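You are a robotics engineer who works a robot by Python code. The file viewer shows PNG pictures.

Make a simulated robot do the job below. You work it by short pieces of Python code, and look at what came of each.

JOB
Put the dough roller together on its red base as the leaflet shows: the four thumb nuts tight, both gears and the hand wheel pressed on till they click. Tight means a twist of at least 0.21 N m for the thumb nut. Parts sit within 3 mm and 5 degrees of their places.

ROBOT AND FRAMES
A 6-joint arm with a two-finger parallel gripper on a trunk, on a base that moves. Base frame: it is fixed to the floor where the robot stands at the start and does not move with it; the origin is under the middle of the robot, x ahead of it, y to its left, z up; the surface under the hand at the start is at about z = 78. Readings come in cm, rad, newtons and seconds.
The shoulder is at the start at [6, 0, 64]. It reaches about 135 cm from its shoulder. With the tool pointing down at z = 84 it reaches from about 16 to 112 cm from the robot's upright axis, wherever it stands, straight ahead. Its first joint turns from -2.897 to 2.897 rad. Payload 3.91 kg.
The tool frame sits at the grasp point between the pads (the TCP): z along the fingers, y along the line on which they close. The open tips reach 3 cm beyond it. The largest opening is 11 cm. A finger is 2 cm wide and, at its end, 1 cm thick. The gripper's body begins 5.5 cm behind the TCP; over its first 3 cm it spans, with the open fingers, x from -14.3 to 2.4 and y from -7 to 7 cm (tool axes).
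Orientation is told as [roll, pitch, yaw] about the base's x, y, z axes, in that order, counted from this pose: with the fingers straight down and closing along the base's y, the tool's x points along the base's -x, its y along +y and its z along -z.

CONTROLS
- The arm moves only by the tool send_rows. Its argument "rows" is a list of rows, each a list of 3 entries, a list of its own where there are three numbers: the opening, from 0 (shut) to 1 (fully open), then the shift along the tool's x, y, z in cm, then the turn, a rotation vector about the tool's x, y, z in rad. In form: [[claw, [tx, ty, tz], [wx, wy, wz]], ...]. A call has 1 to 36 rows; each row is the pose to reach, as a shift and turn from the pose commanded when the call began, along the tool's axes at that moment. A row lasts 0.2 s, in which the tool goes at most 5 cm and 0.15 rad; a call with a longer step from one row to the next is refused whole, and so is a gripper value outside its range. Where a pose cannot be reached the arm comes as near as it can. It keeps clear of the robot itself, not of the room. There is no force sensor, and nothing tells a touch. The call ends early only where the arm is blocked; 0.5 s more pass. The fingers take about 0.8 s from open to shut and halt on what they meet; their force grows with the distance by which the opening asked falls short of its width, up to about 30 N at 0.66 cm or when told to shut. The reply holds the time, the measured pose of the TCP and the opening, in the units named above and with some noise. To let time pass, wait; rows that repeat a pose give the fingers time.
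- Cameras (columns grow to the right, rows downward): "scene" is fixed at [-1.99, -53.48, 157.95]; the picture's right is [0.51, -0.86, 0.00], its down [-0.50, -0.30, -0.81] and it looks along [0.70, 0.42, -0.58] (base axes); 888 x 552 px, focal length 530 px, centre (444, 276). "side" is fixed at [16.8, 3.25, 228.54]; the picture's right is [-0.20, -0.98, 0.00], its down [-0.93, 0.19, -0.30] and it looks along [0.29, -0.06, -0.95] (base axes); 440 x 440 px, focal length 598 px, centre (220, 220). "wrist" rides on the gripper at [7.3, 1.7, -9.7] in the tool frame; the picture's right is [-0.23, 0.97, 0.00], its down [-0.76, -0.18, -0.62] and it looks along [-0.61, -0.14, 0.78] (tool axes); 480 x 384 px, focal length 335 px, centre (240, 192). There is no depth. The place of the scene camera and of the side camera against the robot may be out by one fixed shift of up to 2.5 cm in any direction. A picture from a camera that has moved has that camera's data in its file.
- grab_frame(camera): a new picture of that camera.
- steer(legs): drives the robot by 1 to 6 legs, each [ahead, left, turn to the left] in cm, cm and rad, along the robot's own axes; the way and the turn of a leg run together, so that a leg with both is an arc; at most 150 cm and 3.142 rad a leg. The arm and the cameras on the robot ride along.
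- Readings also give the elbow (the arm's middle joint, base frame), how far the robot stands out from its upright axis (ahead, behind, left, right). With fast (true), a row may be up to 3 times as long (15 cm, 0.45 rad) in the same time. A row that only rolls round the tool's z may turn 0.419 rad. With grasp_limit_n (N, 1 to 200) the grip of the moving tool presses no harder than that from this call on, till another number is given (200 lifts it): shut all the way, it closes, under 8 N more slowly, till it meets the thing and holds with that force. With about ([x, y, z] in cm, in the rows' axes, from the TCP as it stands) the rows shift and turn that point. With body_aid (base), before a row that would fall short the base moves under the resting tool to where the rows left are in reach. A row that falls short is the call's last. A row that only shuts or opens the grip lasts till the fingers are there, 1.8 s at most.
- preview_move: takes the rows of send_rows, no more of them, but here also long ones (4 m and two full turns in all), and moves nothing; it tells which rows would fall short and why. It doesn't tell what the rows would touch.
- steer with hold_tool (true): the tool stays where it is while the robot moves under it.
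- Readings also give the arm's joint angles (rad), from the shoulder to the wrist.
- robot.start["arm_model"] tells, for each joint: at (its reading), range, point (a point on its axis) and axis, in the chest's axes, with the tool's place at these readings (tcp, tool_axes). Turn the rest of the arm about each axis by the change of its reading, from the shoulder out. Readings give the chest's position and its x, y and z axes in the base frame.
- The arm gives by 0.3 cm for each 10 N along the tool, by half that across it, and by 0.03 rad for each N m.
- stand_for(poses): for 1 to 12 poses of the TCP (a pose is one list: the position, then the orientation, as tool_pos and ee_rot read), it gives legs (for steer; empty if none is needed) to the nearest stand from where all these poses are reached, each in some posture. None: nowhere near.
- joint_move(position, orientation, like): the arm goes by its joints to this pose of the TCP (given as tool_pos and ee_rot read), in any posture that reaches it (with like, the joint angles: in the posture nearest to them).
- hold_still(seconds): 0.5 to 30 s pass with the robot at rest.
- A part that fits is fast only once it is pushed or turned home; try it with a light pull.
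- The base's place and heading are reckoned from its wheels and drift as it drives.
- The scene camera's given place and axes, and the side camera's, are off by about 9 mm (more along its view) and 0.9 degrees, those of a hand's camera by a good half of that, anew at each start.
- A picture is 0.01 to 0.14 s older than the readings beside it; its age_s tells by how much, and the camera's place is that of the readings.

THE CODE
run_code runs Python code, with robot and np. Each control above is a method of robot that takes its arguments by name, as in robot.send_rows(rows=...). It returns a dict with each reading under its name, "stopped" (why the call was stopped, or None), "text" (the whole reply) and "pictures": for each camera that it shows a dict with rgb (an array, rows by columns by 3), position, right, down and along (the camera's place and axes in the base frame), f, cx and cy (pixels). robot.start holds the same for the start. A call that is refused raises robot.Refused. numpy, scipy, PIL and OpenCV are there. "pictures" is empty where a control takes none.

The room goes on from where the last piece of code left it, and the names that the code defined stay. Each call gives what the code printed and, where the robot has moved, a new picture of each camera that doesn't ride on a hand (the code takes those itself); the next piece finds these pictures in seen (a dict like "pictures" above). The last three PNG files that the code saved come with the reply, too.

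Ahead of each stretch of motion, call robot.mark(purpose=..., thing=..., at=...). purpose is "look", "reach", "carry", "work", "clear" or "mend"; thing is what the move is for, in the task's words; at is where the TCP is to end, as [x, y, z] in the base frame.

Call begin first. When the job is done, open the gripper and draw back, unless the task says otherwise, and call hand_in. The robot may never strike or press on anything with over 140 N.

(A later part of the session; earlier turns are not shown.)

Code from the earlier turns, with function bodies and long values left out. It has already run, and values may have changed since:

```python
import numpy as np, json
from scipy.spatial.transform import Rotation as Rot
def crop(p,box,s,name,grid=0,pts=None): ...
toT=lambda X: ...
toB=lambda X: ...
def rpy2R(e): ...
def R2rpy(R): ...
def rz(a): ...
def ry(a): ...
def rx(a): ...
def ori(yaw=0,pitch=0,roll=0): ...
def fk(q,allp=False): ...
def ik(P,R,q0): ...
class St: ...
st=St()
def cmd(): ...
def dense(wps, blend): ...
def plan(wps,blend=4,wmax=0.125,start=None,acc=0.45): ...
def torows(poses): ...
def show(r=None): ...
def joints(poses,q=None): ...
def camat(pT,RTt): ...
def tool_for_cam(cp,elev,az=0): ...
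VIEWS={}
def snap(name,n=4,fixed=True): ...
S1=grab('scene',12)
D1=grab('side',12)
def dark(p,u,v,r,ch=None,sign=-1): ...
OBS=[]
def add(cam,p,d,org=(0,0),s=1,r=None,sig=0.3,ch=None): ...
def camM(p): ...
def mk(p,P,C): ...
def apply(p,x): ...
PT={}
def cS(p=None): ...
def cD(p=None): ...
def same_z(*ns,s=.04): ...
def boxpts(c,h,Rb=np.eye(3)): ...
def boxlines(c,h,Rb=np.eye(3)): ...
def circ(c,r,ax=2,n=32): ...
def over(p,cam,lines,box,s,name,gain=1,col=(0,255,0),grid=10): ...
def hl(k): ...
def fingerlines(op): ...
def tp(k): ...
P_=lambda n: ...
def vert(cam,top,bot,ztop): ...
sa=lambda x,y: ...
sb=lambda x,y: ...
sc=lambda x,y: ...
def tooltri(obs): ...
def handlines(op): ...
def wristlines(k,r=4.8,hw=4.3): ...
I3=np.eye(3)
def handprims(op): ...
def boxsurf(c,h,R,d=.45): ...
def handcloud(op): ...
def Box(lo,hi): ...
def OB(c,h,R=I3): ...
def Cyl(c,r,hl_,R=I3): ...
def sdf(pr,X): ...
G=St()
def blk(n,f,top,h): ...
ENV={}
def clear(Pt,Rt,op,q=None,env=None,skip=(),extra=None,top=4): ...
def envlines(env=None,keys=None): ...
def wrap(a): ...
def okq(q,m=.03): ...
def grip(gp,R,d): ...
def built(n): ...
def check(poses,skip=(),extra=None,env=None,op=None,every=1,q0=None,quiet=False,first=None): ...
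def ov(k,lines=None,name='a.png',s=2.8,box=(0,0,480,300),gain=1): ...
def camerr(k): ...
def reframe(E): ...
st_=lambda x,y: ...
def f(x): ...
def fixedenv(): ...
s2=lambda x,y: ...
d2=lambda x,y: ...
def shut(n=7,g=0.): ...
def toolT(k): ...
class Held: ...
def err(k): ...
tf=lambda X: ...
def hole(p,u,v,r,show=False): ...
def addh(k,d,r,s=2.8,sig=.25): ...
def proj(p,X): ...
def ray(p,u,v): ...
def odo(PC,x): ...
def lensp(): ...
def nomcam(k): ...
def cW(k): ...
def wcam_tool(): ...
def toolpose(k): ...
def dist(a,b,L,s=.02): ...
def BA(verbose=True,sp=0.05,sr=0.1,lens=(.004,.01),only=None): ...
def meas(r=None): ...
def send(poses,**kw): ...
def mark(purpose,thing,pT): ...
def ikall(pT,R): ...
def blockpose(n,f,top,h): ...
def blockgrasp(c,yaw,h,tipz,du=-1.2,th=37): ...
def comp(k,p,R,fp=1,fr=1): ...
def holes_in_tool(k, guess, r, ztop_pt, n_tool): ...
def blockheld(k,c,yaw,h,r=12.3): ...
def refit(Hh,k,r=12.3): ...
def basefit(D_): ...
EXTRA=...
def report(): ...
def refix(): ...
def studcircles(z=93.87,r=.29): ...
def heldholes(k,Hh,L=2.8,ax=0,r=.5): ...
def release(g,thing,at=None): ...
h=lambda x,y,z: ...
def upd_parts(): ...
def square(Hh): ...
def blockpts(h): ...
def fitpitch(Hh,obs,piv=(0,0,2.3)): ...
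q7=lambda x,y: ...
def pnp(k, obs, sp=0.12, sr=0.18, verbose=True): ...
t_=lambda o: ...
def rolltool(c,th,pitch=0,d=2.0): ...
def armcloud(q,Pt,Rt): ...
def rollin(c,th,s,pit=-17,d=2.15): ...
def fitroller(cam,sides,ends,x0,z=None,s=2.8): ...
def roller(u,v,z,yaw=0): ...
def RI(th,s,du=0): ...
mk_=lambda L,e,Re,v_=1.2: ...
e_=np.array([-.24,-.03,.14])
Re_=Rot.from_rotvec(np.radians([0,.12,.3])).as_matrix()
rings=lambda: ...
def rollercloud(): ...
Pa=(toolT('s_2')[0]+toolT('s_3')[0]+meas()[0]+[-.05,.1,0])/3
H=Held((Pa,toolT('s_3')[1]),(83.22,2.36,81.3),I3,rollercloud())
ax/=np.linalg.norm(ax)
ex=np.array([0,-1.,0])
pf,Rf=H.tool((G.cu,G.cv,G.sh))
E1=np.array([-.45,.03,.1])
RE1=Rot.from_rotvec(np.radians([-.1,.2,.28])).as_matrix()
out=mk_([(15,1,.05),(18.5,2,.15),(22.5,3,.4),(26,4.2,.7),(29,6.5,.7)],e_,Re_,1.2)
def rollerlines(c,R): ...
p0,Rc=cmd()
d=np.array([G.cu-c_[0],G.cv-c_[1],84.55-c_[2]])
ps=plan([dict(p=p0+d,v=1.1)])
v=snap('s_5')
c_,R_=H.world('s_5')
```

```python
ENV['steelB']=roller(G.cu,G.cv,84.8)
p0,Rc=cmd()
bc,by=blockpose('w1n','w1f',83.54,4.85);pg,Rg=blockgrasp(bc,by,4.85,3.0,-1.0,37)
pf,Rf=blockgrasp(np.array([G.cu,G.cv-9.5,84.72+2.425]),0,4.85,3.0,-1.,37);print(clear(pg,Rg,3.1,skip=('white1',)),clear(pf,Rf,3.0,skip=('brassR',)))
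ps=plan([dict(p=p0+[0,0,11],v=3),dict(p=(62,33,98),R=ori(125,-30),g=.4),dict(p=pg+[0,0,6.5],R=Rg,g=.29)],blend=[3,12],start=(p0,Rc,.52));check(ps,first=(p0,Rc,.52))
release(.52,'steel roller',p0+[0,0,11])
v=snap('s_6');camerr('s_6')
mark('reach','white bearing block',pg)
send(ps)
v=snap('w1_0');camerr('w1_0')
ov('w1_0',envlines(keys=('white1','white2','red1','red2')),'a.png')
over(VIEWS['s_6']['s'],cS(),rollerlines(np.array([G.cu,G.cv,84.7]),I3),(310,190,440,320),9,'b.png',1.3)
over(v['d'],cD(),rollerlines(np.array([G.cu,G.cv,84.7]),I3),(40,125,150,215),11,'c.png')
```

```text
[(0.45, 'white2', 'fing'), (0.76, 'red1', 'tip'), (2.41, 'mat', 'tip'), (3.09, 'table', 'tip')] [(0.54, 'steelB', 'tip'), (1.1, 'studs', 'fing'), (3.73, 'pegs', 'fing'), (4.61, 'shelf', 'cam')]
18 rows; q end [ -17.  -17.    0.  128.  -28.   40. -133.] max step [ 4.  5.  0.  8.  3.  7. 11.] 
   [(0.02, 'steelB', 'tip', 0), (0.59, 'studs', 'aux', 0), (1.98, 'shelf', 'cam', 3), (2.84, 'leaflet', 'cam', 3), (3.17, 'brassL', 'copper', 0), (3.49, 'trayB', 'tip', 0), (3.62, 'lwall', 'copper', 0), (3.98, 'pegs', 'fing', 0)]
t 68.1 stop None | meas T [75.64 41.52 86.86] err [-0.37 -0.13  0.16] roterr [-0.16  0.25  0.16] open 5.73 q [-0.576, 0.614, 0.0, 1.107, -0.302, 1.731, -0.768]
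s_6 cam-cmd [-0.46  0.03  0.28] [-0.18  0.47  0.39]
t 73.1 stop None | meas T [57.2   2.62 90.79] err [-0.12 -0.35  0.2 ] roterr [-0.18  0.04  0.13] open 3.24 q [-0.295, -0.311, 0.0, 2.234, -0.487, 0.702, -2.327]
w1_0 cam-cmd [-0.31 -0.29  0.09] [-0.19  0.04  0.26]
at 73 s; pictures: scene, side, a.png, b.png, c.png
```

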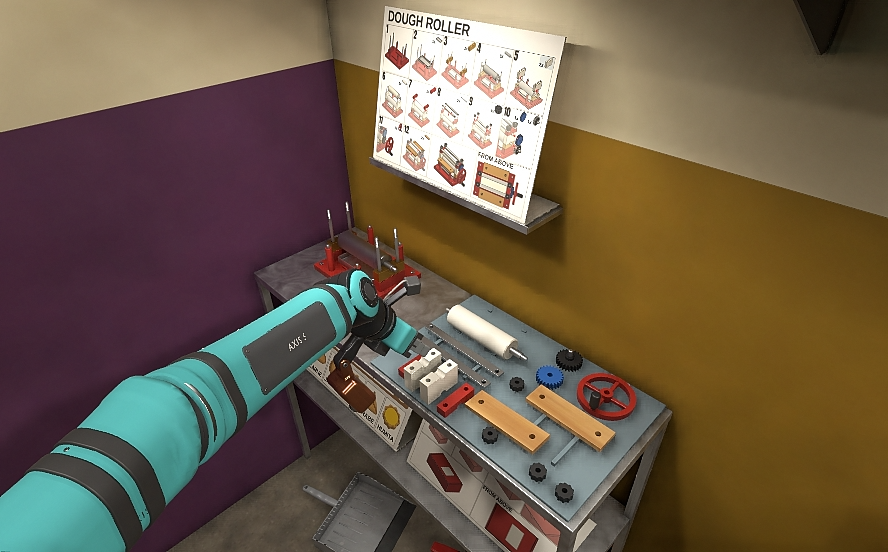

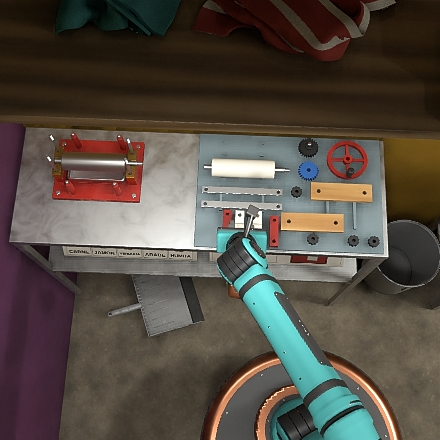

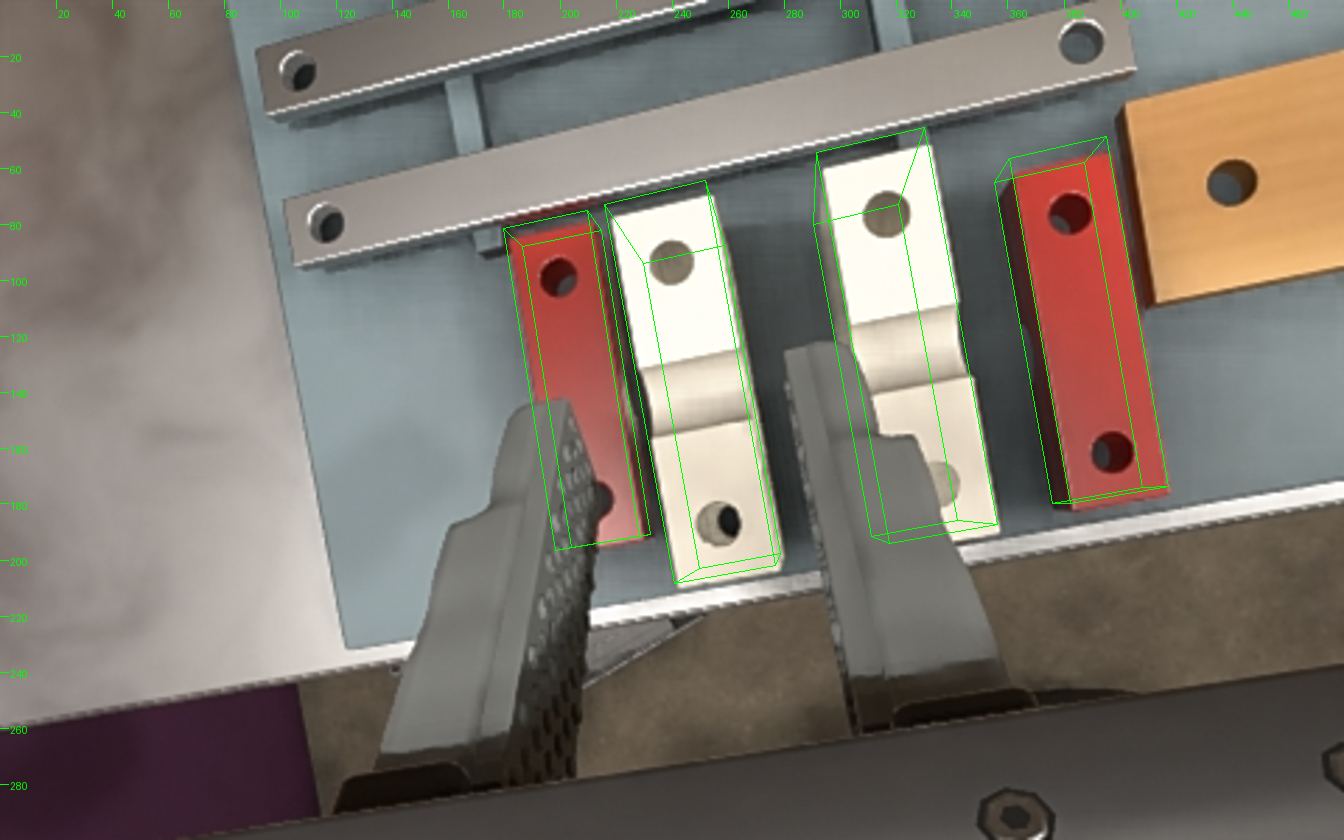

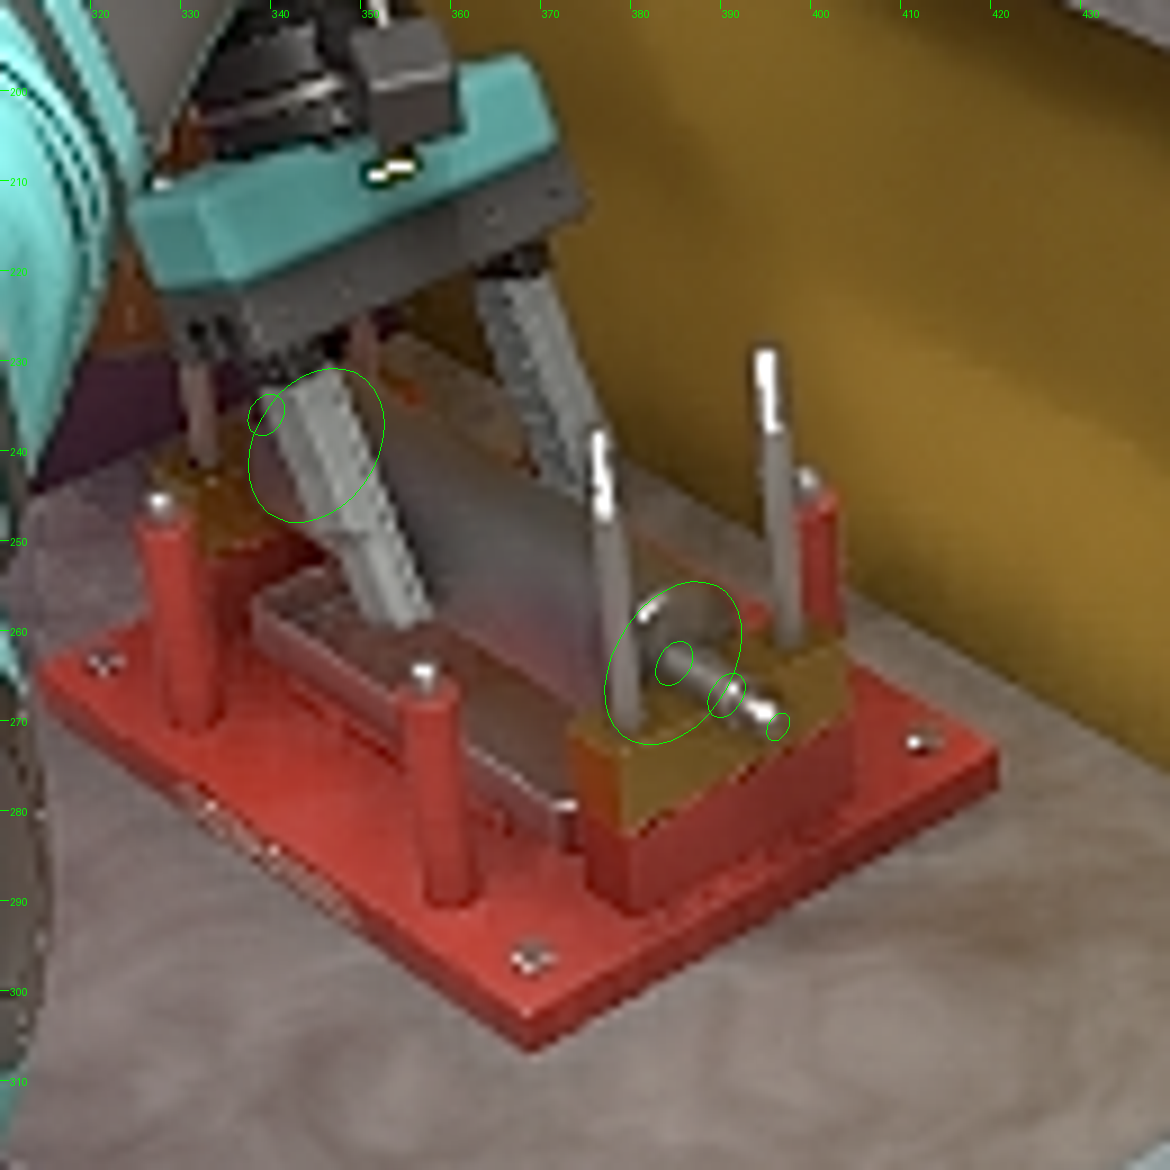

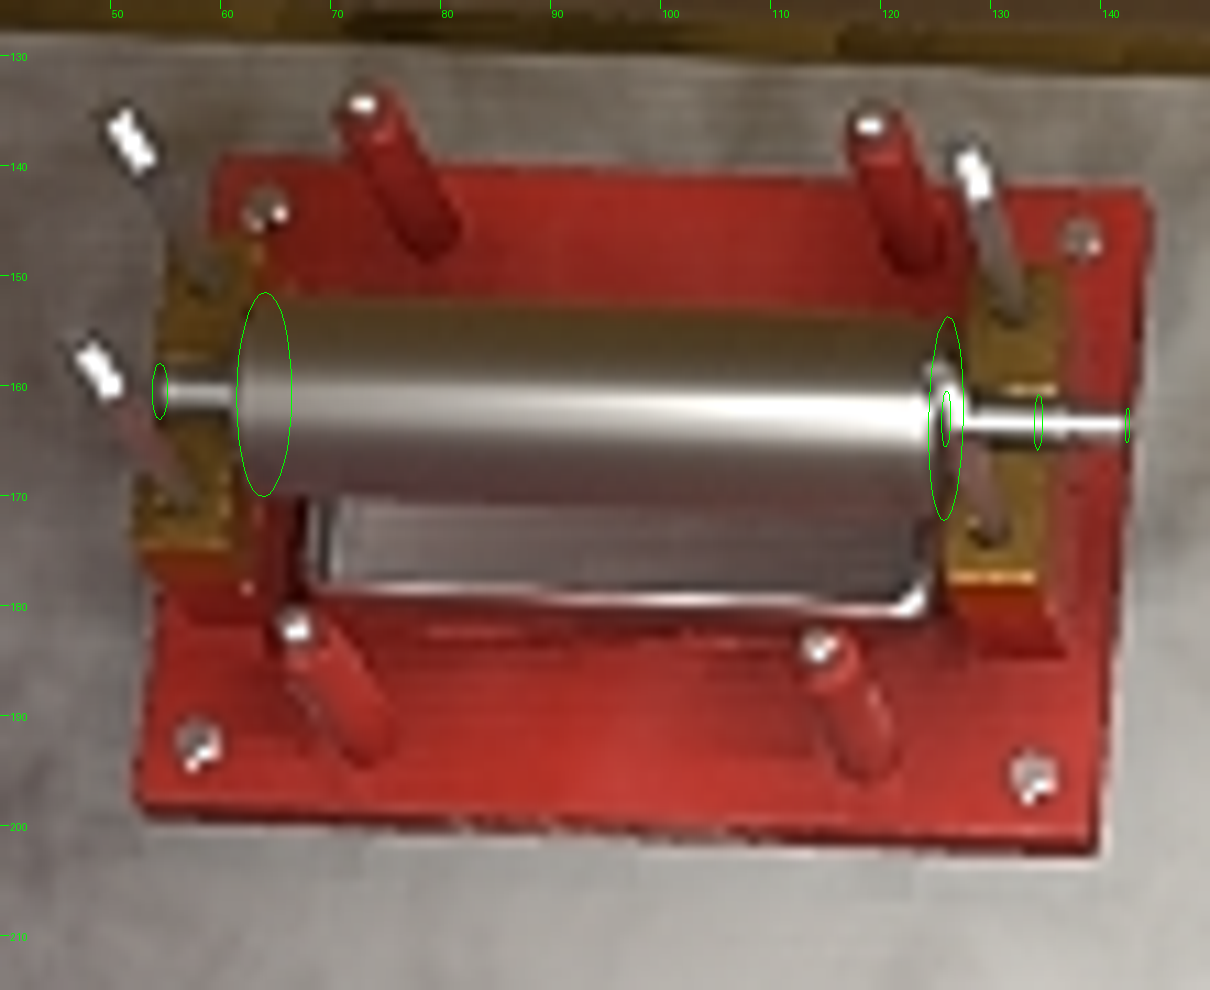

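```python
addh('w1_0',dict(w1f=(671,262),w1n=(719,523),w2f=(886,214)),8.2);addh('w1_0',dict(r1f=(558,277),r2f=(1070,214),r2n=(1112,451),o1l=(1232,182),t1r=(1081,41),t1l=(326,222),t2l=(297,70)),7.3,sig=.35)
BA(sp=.09,sr=.13);c,a=report()
for n in('w1n','w1f','w2n','w2f','r1n','r1f','r2n','r2f','t1l','t1r','t2l','t2r','o1l','o1r'): print(n,P_(n).round(2),end='; ')
print();camerr('w1_0')
```

```text
w1f [0.29 0.24 7.95 0.07]; w1n [-0.29  0.45  8.03  0.1 ]; w2f [0.31 0.27 8.41 0.07]; 
r1f [0.34 0.39 6.68 0.05]; r2f [0.15 0.09 7.44 0.07]; r2n [0.18 0.61 7.5  0.07]; o1l [0.11 0.36 8.65 0.04]; t1r [0.15 0.08 8.22 0.1 ]; t1l [-0.33  0.27  6.81  0.14]; t2l [0.16 0.08 6.94 0.1 ]; 
its 9 cost 461.1 dof 299
S [ 0.73  0.86  0.64 -0.06 -0.8   0.16] D [ 0.44  0.14  0.92  0.32  0.02 -0.41] 
W [-0.214 -0.196 -0.187  0.395 -0.102  0.102] sd [0.03 0.03 0.06 0.1  0.09 0.08] odo [ 0.2  -0.03  0.01] [0.09 0.08 0.11] lens [-0.0028  0.0008] [0.0026 0.0029]
{'b1_0': [0.0, -0.02, 0.02, 0.04, -0.03, 0.1], 'b1_1': [0.01, -0.01, -0.0, -0.0, 0.02, 0.0], 'b1_3': [0.04, 0.07, -0.01, -0.0, 0.02, 0.02], 'b1_4': [0.01, -0.02, -0.0, 0.01, 0.01, -0.0], 'b1_5': [-0.01, -0.02, -0.0, 0.0, -0.0, 0.0], 'b2_0': [0.03, -0.0, 0.03, 0.02, -0.01, 0.07], 'b2_3': [-0.0, 0.08, 0.01, -0.09, -0.01, 0.01], 'leaf1': [-0.03, -0.11, -0.02, 0.14, -0.01, 0.03], 'start': [0.05, 0.0, -0.01, 0.02, 0.04, -0.04], 'tray0': [-0.02, 0.01, -0.03, -0.03, -0.05, 0.07], 'w1_0': [-0.09, -0.08, -0.14, 0.05, 0.0, -0.09]}
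out S o1l [-0.63 -1.6 ]
out w1_0 o1l [ 6.05 -0.03]
tool res max [0.2 1.4 0.4 0.2 1.1 1.1 1.2 0.3 0.7 0.6 1.3 0.7 1.4 0.6 1.8 0.6 1.  1.4]
base [75.6   40.824] yaw -0.13 z stud 93.81 peg 86.68 screw 79.58 [0.09 0.09 0.09]
w1n [57.33  2.99 83.53]; w1f [62.93  2.96 83.51]; w2n [57.32 -1.52 83.53]; w2f [62.91 -1.54 83.52]; r1n [58.46  6.23 80.32]; r1f [64.07  6.08 80.32]; r2n [57.3  -6.02 80.31]; r2f [62.9  -6.04 80.31]; t1l [66.9  11.96 80.04]; t1r [66.81 -7.04 80.04]; t2l [70.91 11.94 80.05]; t2r [70.75 -7.07 80.04]; o1l [62.71 -9.9  80.33]; o1r [ 62.84 -21.89  80.39]; 
w1_0 cam-cmd [-0.18 -0.21  0.23] [-0.2  -0.02  0.33]
at 73 s; pictures: none, as the robot has not moved
```

```python
def diffimg(a,b,box,s,name):
    A_=a['rgb'].astype(float);B_=b['rgb'].astype(float);B_*=np.median(A_[box[1]:box[3],box[0]:box[2]])/np.median(B_[box[1]:box[3],box[0]:box[2]])
    crop(np.clip(128+2*(B_-A_),0,255).astype(np.uint8),box,s,name,20)
diffimg(S1,v['s'],(400,290,680,535),4.5,'a.png')
diffimg(D1,v['d'],(190,125,395,265),6,'b.png')
print([(o[0],np.round(o[2:4],1),(proj({'S':cS(),'D':cD()}.get(o[0]) or cW(o[0]),PT['o1l'])-o[2:4]).round(2)) for o in OBS if o[1]=='o1l'])
```

```text
[('S', array([481.2, 401.9]), array([-0.63, -1.6 ])), ('D', array([288.9, 221.4]), array([0.29, 0.12])), ('start', array([282.7, 102.8]), array([0.42, 0.14])), ('w1_0', array([440.1,  65.4]), array([ 6.05, -0.03]))]
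at 73 s; pictures: a.png, b.png
```

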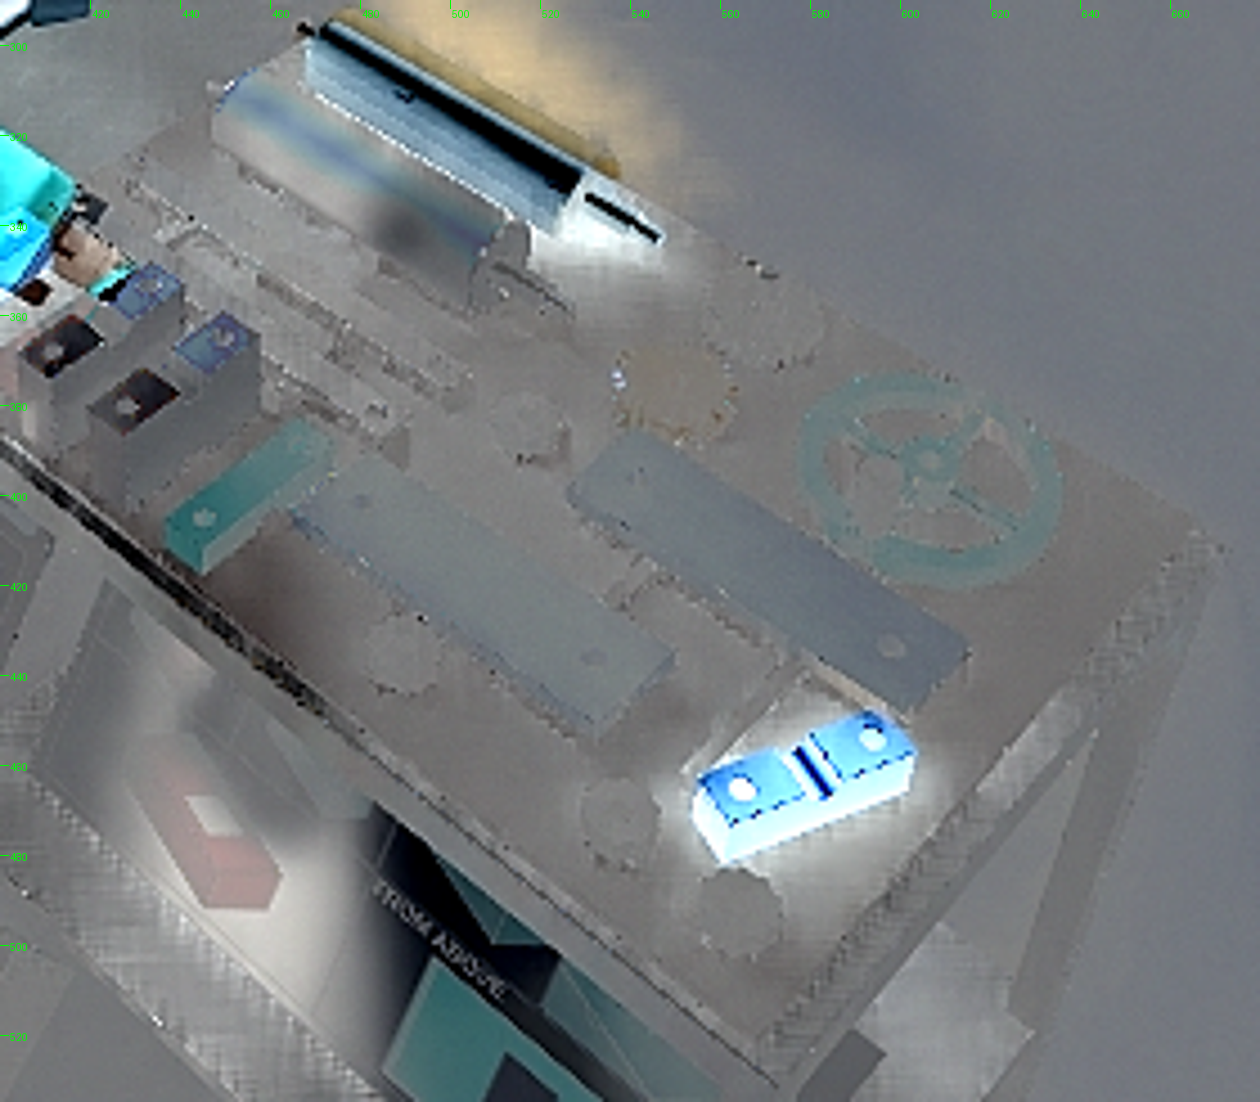

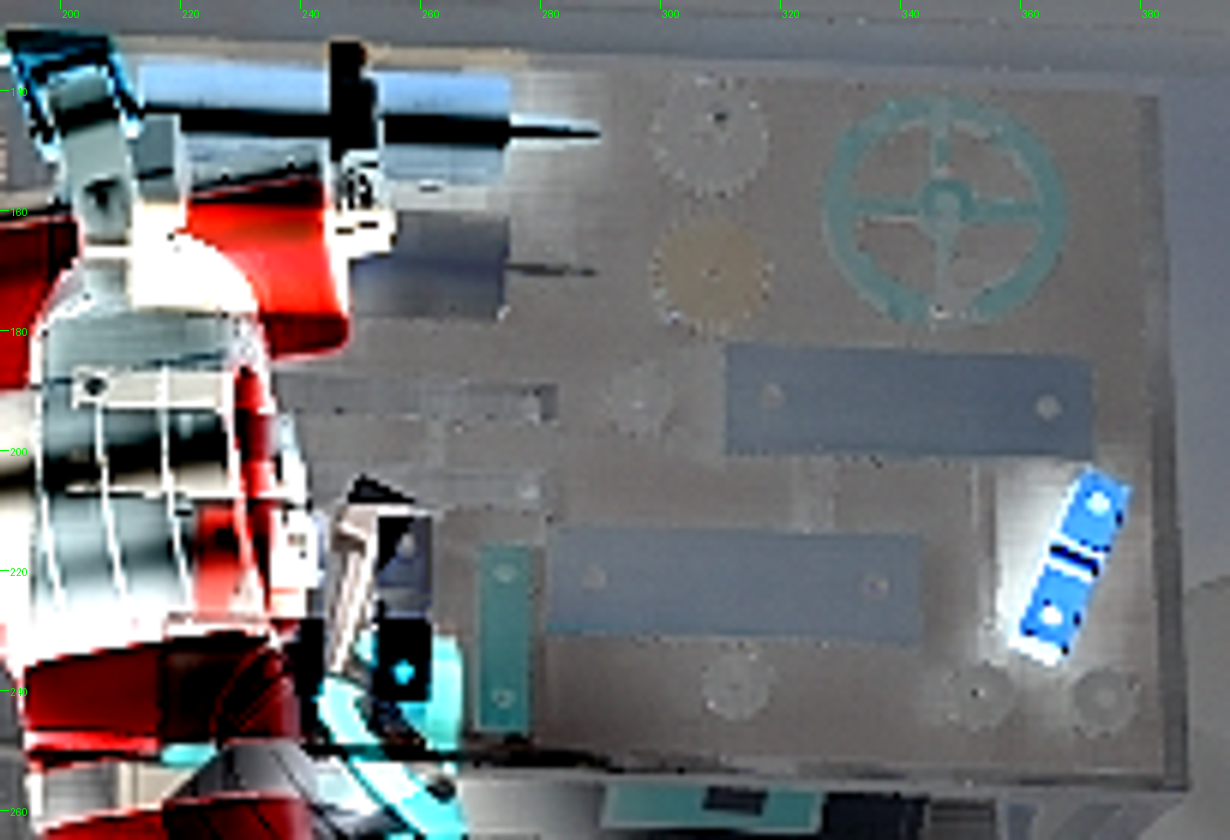

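```python
EXTRA[3]=same_z('o2l','o2r')
BA(sp=.09,sr=.13);c,a=report()
for n in('w1n','w1f','w2n','w2f','r1n','r1f','r2n','r2f','t1l','t1r','t2l','t2r','o1l','o1r','o2l','o2r','b1n','nB','blue','wheel'): print(n,P_(n).round(2),end='; ')
print();camerr('w1_0')
```

```text
its 3 cost 119.4 dof 297
S [ 0.73  0.92  0.72 -0.03 -0.8   0.14] D [ 0.44  0.16  0.95  0.33  0.02 -0.4 ] 
W [-0.211 -0.198 -0.188  0.383 -0.114  0.092] sd [0.03 0.03 0.06 0.1  0.09 0.08] odo [ 0.2  -0.03  0.01] [0.09 0.08 0.11] lens [-0.0029  0.0006] [0.0026 0.0028]
{'b1_0': [0.0, -0.02, 0.02, 0.04, -0.02, 0.1], 'b1_1': [0.01, -0.01, -0.01, -0.0, 0.02, 0.0], 'b1_3': [0.05, 0.07, -0.01, 0.0, 0.02, 0.03], 'b1_4': [0.01, -0.02, -0.0, 0.01, 0.01, -0.0], 'b1_5': [-0.01, -0.02, -0.0, 0.0, -0.0, 0.0], 'b2_0': [0.03, 0.01, 0.01, -0.0, -0.04, 0.06], 'b2_3': [-0.0, 0.07, 0.01, -0.09, -0.01, 0.01], 'leaf1': [-0.03, -0.13, -0.03, 0.14, -0.01, 0.04], 'start': [0.04, -0.01, 0.0, 0.02, 0.06, -0.03], 'tray0': [-0.02, 0.01, -0.03, -0.03, -0.05, 0.07], 'w1_0': [-0.09, -0.09, -0.13, 0.06, 0.0, -0.1]}
tool res max [0.3 1.4 0.4 0.2 1.1 1.1 1.1 0.3 0.8 0.7 1.2 0.7 1.4 0.6 1.8 0.6 1.  1.4]
base [75.602 40.823] yaw -0.12 z stud 93.81 peg 86.68 screw 79.59 [0.09 0.09 0.09]
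w1n [57.34  2.99 83.53]; w1f [62.94  2.96 83.52]; w2n [57.32 -1.52 83.54]; w2f [62.92 -1.53 83.53]; r1n [58.47  6.23 80.33]; r1f [64.07  6.08 80.32]; r2n [57.31 -6.01 80.32]; r2f [62.91 -6.03 80.32]; t1l [66.9  11.96 80.05]; t1r [66.82 -7.04 80.04]; t2l [70.91 11.94 80.05]; t2r [70.76 -7.06 80.05]; o1l [62.97 -9.86 79.66]; o1r [ 62.76 -21.83  80.6 ]; o2l [ 71.35 -17.61  80.45]; o2r [ 71.3  -29.61  80.46]; b1n [57.37 11.98 81.01]; nB [ 58.32 -26.46  80.27]; blue [ 77.39 -15.11  80.02]; wheel [ 80.97 -25.56  80.21]; 
w1_0 cam-cmd [-0.17 -0.21  0.23] [-0.2  -0.03  0.34]
at 73 s; pictures: none, as the robot has not moved
```

```python
G.cu,G.cv=75.6,40.82;refix()
ENV.update(white1=[blk('w1n','w1f',83.53,4.85)],white2=[blk('w2n','w2f',83.53,4.85)],red1=[blk('r1n','r1f',80.32,1.62)],red2=[blk('r2n','r2f',80.32,1.62)])
def pickblock(tag,view,n,f,top,h,tz,du,th,key,thing,g=.29,r=13):
    bc,by=blockpose(n,f,top,h);pg,Rg=blockgrasp(bc,by,h,tz,du,th);pc,Rc=comp(view,pg,Rg,1,.6)
    ps=plan([dict(p=pc+[0,0,3.2],R=Rc,g=g),dict(p=pc,v=1.5)],blend=1.5);check(ps)
    mark('reach',thing,pg);send(ps)
    if st.r['stopped']: return
    snap(tag+'_1',2,fixed=False);dd=toolT(tag+'_1')[0]-pg;print('off',dd.round(2),(meas()[0]-pg).round(2))
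    if np.abs(dd).max()>.35: return
    shut(7.5);snap(tag+'_2');camerr(tag+'_2')
    Pa=(toolT(tag+'_1')[0]+toolT(tag+'_2')[0])/2;Ra=toolT(tag+'_2')[1]
    Hh=Held((Pa,Ra),bc,rz(by),boxsurf((0,0,0),np.array([4,1.09,h/2]),I3));Hh.h=h;Hh.c[1]=0;refit(Hh,tag+'_2',r);square(Hh);del ENV[key]
    ov(tag+'_2',heldholes(tag+'_2',Hh),'a.png');return Hh
H=pickblock('w1','w1_0','w1n','w1f',83.53,4.85,3.0,-1.0,37,'white1','white bearing block',r=13)
```

```text
5 rows; q end [ -17.  -14.    0.  133.  -34.   33. -125.] max step [0. 1. 0. 2. 2. 2. 2.] 
   [(0.31, 'white1', 'tip', 2), (0.53, 'red1', 'tip', 4), (0.6, 'white2', 'fing', 4), (2.16, 'mat', 'tip', 4), (2.84, 'table', 'tip', 4)]
t 74.5 stop None | meas T [57.24  2.95 84.08] err [-0.26 -0.25  0.23] roterr [-0.21  0.31 -0.12] open 3.24 q [-0.298, -0.262, 0.0, 2.327, -0.585, 0.583, -2.196]
off [-0.    0.14 -0.05] [-0.09 -0.04  0.  ]
t 75.8 stop None | meas T [57.21  2.91 84.05] err [-0.29 -0.28  0.2 ] roterr [-0.21  0.31 -0.  ] open 2.22 q [-0.298, -0.262, 0.0, 2.327, -0.583, 0.585, -2.199]
w1_2 cam-cmd [-0.22 -0.09  0.08] [-0.12  0.37  0.23]
holes px [[247.23, 193.99, 12.72], [220.85, 50.89, 12.18]] spacing 5.585 shift [-0.03 -0.01 -0.02] centre [ 0.54 -0.01  3.98] axis [0.8026 0.0034 0.5964]
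at 76 s; pictures: scene, side, a.png
```

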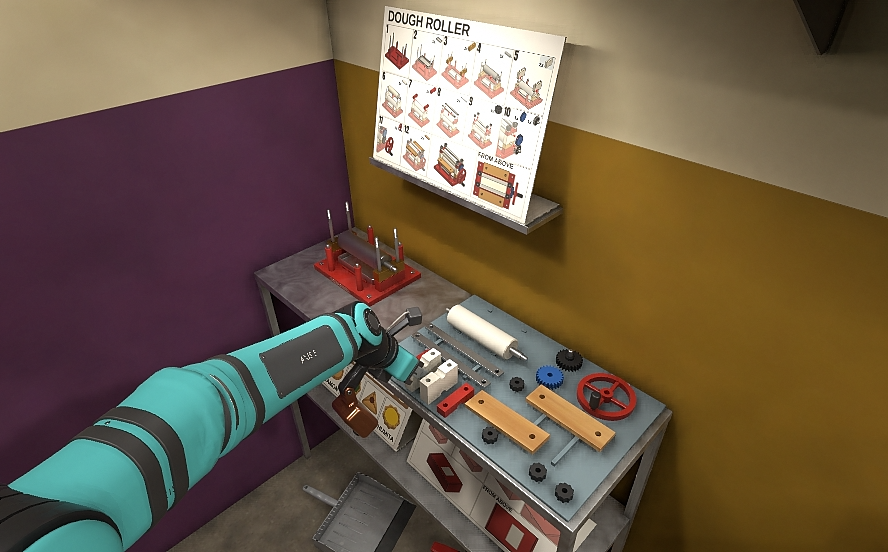

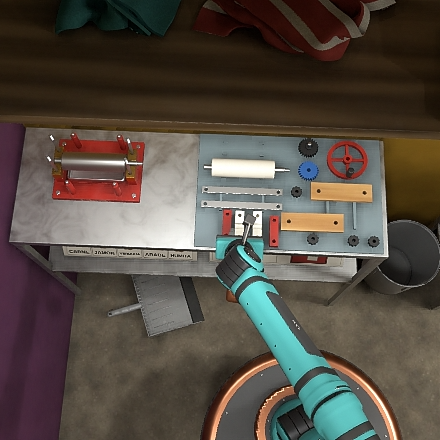

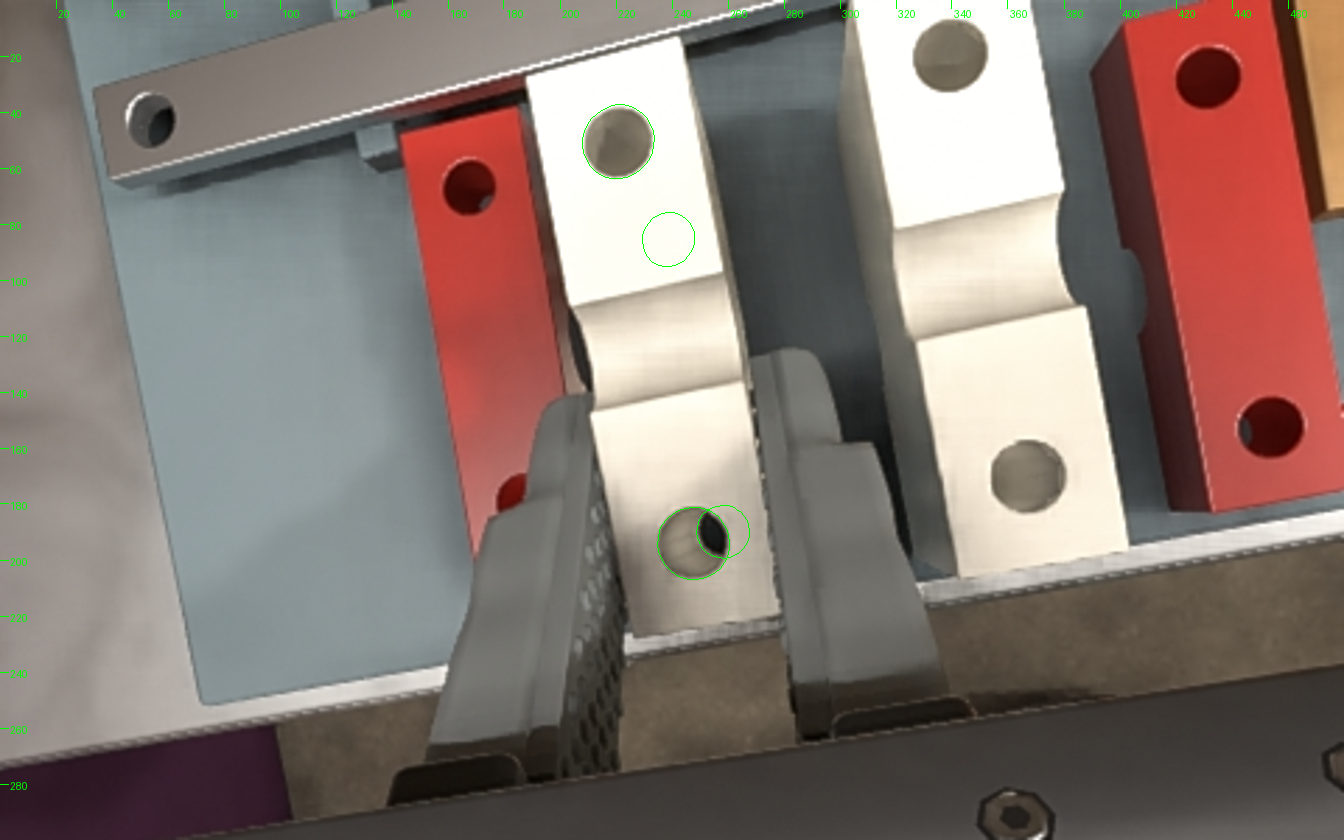

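```python
ER=(np.array([-.38,0,.2]),Rot.from_rotvec(np.radians([-.1,.25,.28])).as_matrix());EL=(np.array([-.6,.03,.05]),Rot.from_rotvec(np.radians([-.2,.0,.22])).as_matrix())
def carryblock(tag,side,thing,zfinal,r=13,go=True):
    e,Re=ER if side<0 else EL
    pf,Rf=H.tool((G.cu,G.cv+side*9.5,94.3+H.h/2));pc,Rc=pf-e,Re.T@Rf;p0,R0_=cmd()
    ps=plan([dict(p=p0+[0,0,8.5],v=3),dict(p=(62,22,pc[2]+.8),R=Rc)]+([dict(p=(64,43,pc[2]+1.5))] if side>0 else [])+[dict(p=pc+[-1.5,-1,1.3]),dict(p=pc,v=1.2)],blend=[4,9]+([7] if side>0 else [])+[1.2])
    check(ps,extra=H.cloud,op=2.2)
    if not go: return
    mark('carry',thing,H.tool((G.cu,G.cv+side*9.5,zfinal))[0])
    send([(p0,R0_,0.)]+ps,grasp_limit_n=200)
    k=tag+'_3';v=snap(k);camerr(k);c_,R_=H.world(k);print((c_-[G.cu,G.cv+side*9.5,0]).round(2),np.degrees(Rot.from_matrix(R_).as_rotvec()).round(2))
    pegt=[toB(circ((G.cu+a*6.6,G.cv+s*6,86.68),.22)) for a in(-1,1) for s in(-1,1)]+[toB(circ((G.cu+a*7,G.cv+s*10,79.6),.35)) for a in(-1,1) for s in(-1,1)]
    ov(k,studcircles()+heldholes(k,H)+pegt,'a.png',gain=1.2)
    ov(k,studcircles()+heldholes(k,H),'b.png',s=16,box=(220,165,285,225),gain=1.5)
carryblock('w1',-1,'white bearing block',87.15,go=False)
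```

```text
14 rows; q end [ -31.   10.    0.   91.  -31.   55. -123.] max step [3. 4. 0. 5. 2. 3. 3.] 
   [(0.15, 'studs', 'held', 13), (0.71, 'mat', 'held', 0), (0.76, 'red1', 'held', 0), (1.21, 'white2', 'fing', 0), (1.39, 'table', 'held', 0), (1.77, 'tie1', 'held', 0), (2.96, 'shelf', 'cam', 13), (3.38, 'leaflet', 'cam', 13)]
at 76 s; pictures: none, as the robot has not moved
```

```python
carryblock('w1',-1,'white bearing block',87.15)
```

```text
14 rows; q end [ -31.   10.    0.   91.  -31.   55. -123.] max step [3. 4. 0. 5. 2. 3. 3.] 
   [(0.15, 'studs', 'held', 13), (0.71, 'mat', 'held', 0), (0.76, 'red1', 'held', 0), (1.21, 'white2', 'fing', 0), (1.39, 'table', 'held', 0), (1.77, 'tie1', 'held', 0), (2.96, 'shelf', 'cam', 13), (3.38, 'leaflet', 'cam', 13)]
t 79.8 stop None | meas T [72.95 31.11 99.33] err [-0.23 -0.21 -0.07] roterr [-0.01  0.25  0.21] open 2.21 q [-0.541, 0.162, 0.0, 1.595, -0.531, 0.96, -2.157]
w1_3 cam-cmd [-0.33  0.03  0.07] [-0.12  0.19  0.4 ]
[ 0.05  0.03 96.6 ] [-0.02 -0.06  0.12]
at 80 s; pictures: scene, side, a.png, b.png
```

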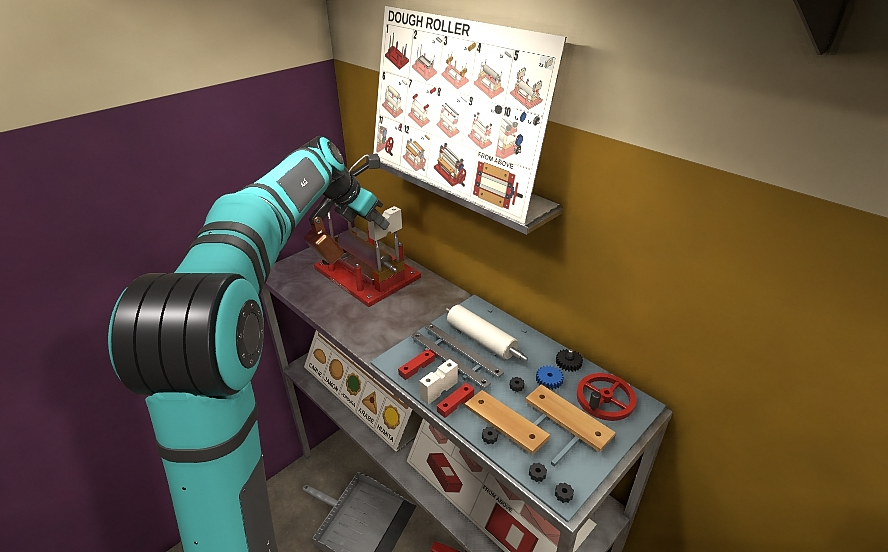

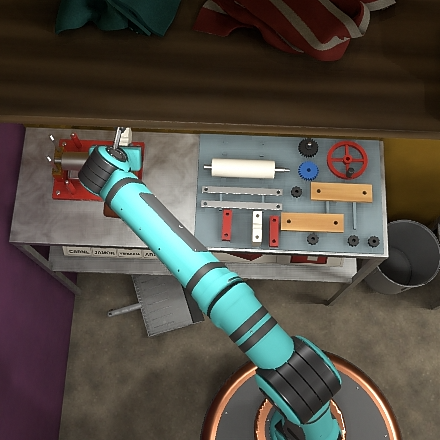

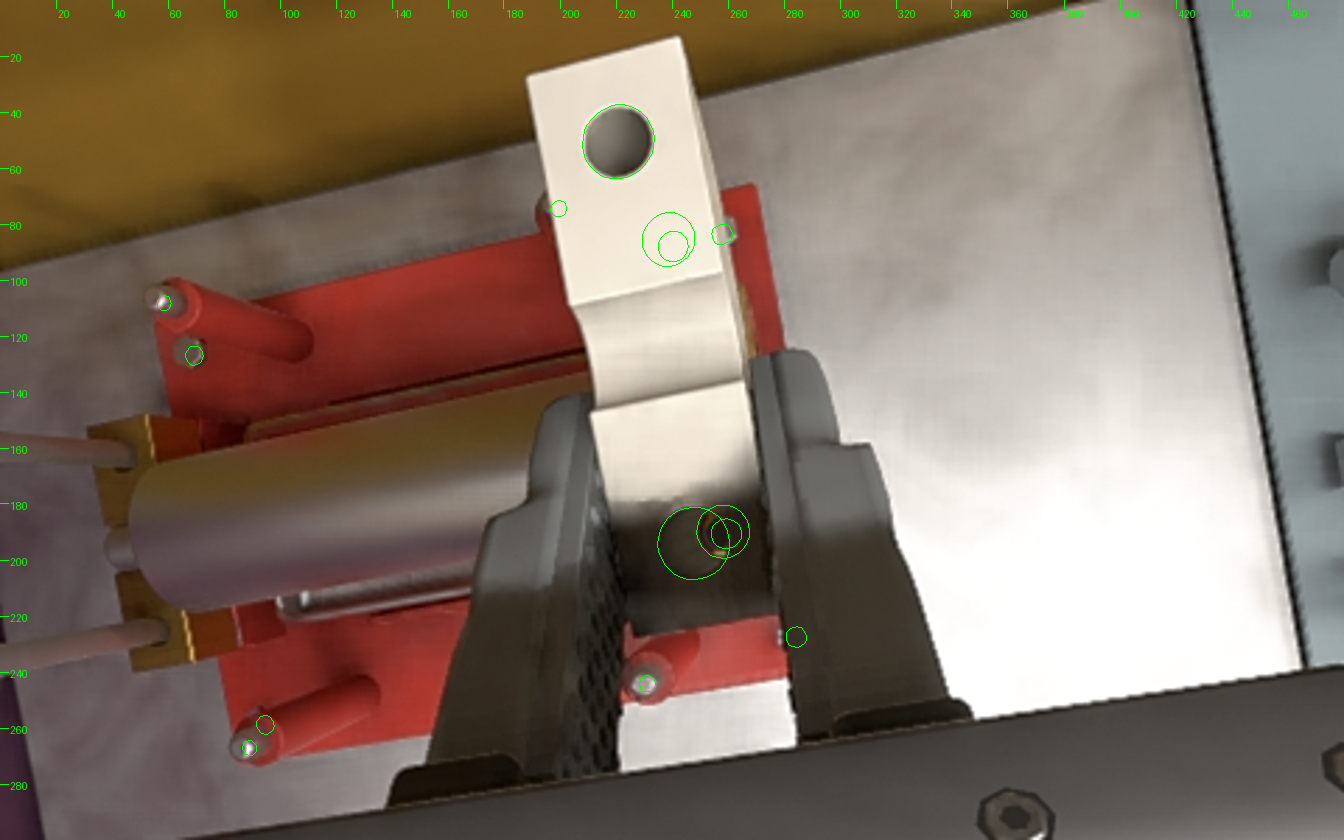

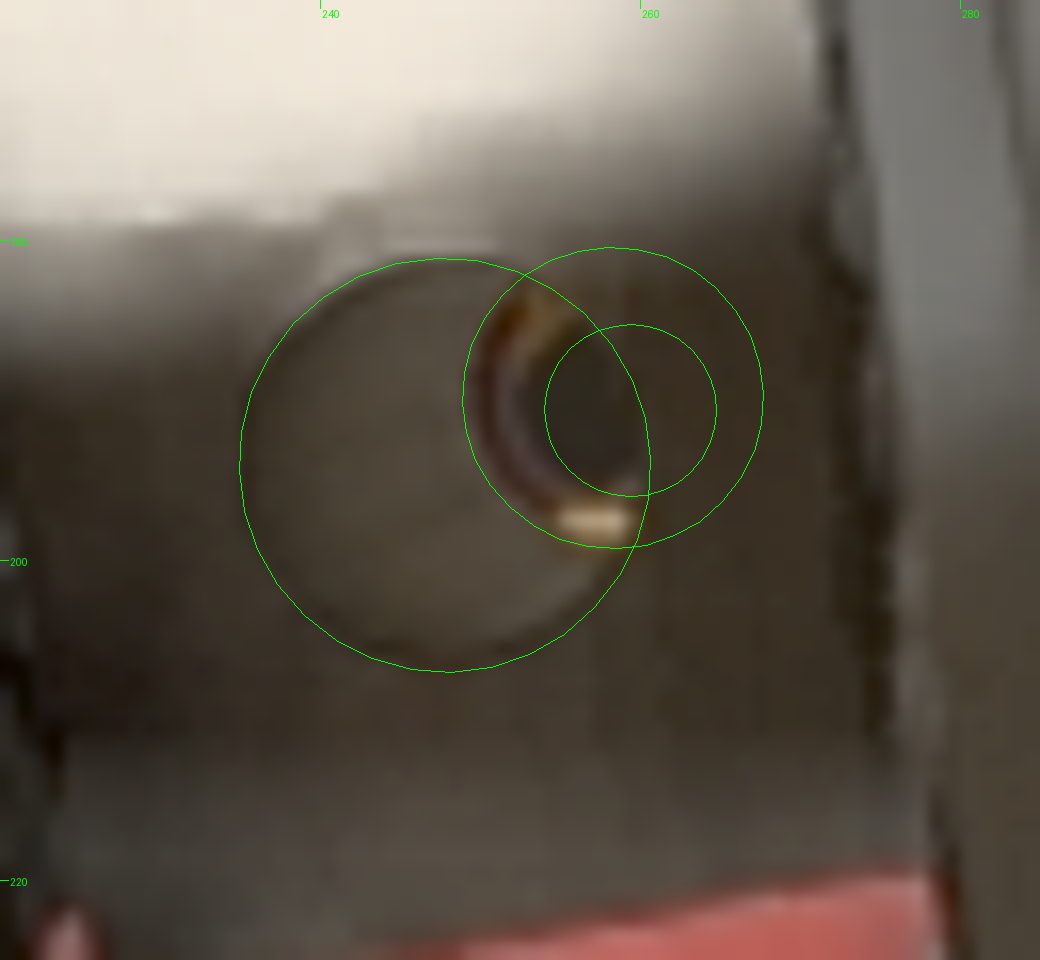

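```python
def lowerblock(tag,k,side,zc,dxy=None,f=.8,box=(310,190,440,320)):
    c_,R_=H.world(k);p0,Rc=cmd()
    d=np.array([G.cu-c_[0],G.cv+side*9.5-c_[1],0])*f if dxy is None else np.r_[dxy,0]
    dz=zc-c_[2]
    ps=plan([dict(p=p0+d+[0,0,-1.4],v=.7)]+([dict(p=p0+d+[0,0,dz+1.],v=2.5)] if dz<-3.2 else [])+[dict(p=p0+d+[0,0,dz],v=.8)],blend=0.01)
    check(ps,op=2.2);send(ps)
    k=tag+'_5';v=snap(k);camerr(k);c_,R_=H.world(k);print(c_.round(2),np.degrees(Rot.from_matrix(R_).as_rotvec()).round(2))
    ov(k,studcircles()+heldholes(k,H),'a.png',gain=1.2)
    crop(np.clip((v['s']['rgb']/255.)**.8*255,0,255).astype(np.uint8),box,9,'b.png',10)
lowerblock('w1','w1_3',-1,87.1,dxy=(-.01,0))
```

```text
8 rows; q end [ -31.   12.    0.   99.  -35.   47. -117.] max step [0. 1. 0. 2. 1. 2. 2.] 
   [(0.13, 'steelB', 'tip', 7), (0.7, 'studs', 'tip', 4), (2.18, 'brassR', 'tip', 7), (2.56, 'shelf', 'cam', 3), (3.09, 'leaflet', 'cam', 3), (3.93, 'pegs', 'fing', 7)]
t 81.8 stop None | meas T [72.95 31.12 90.19] err [-0.21 -0.2   0.29] roterr [-0.05  0.31  0.06] open 2.21 q [-0.539, 0.192, 0.0, 1.728, -0.597, 0.822, -2.049]
w1_5 cam-cmd [-0.34 -0.13  0.24] [-0.02  0.34  0.39]
[75.63 31.2  87.26] [0.08 0.09 0.11]
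at 82 s; pictures: scene, side, a.png, b.png
```

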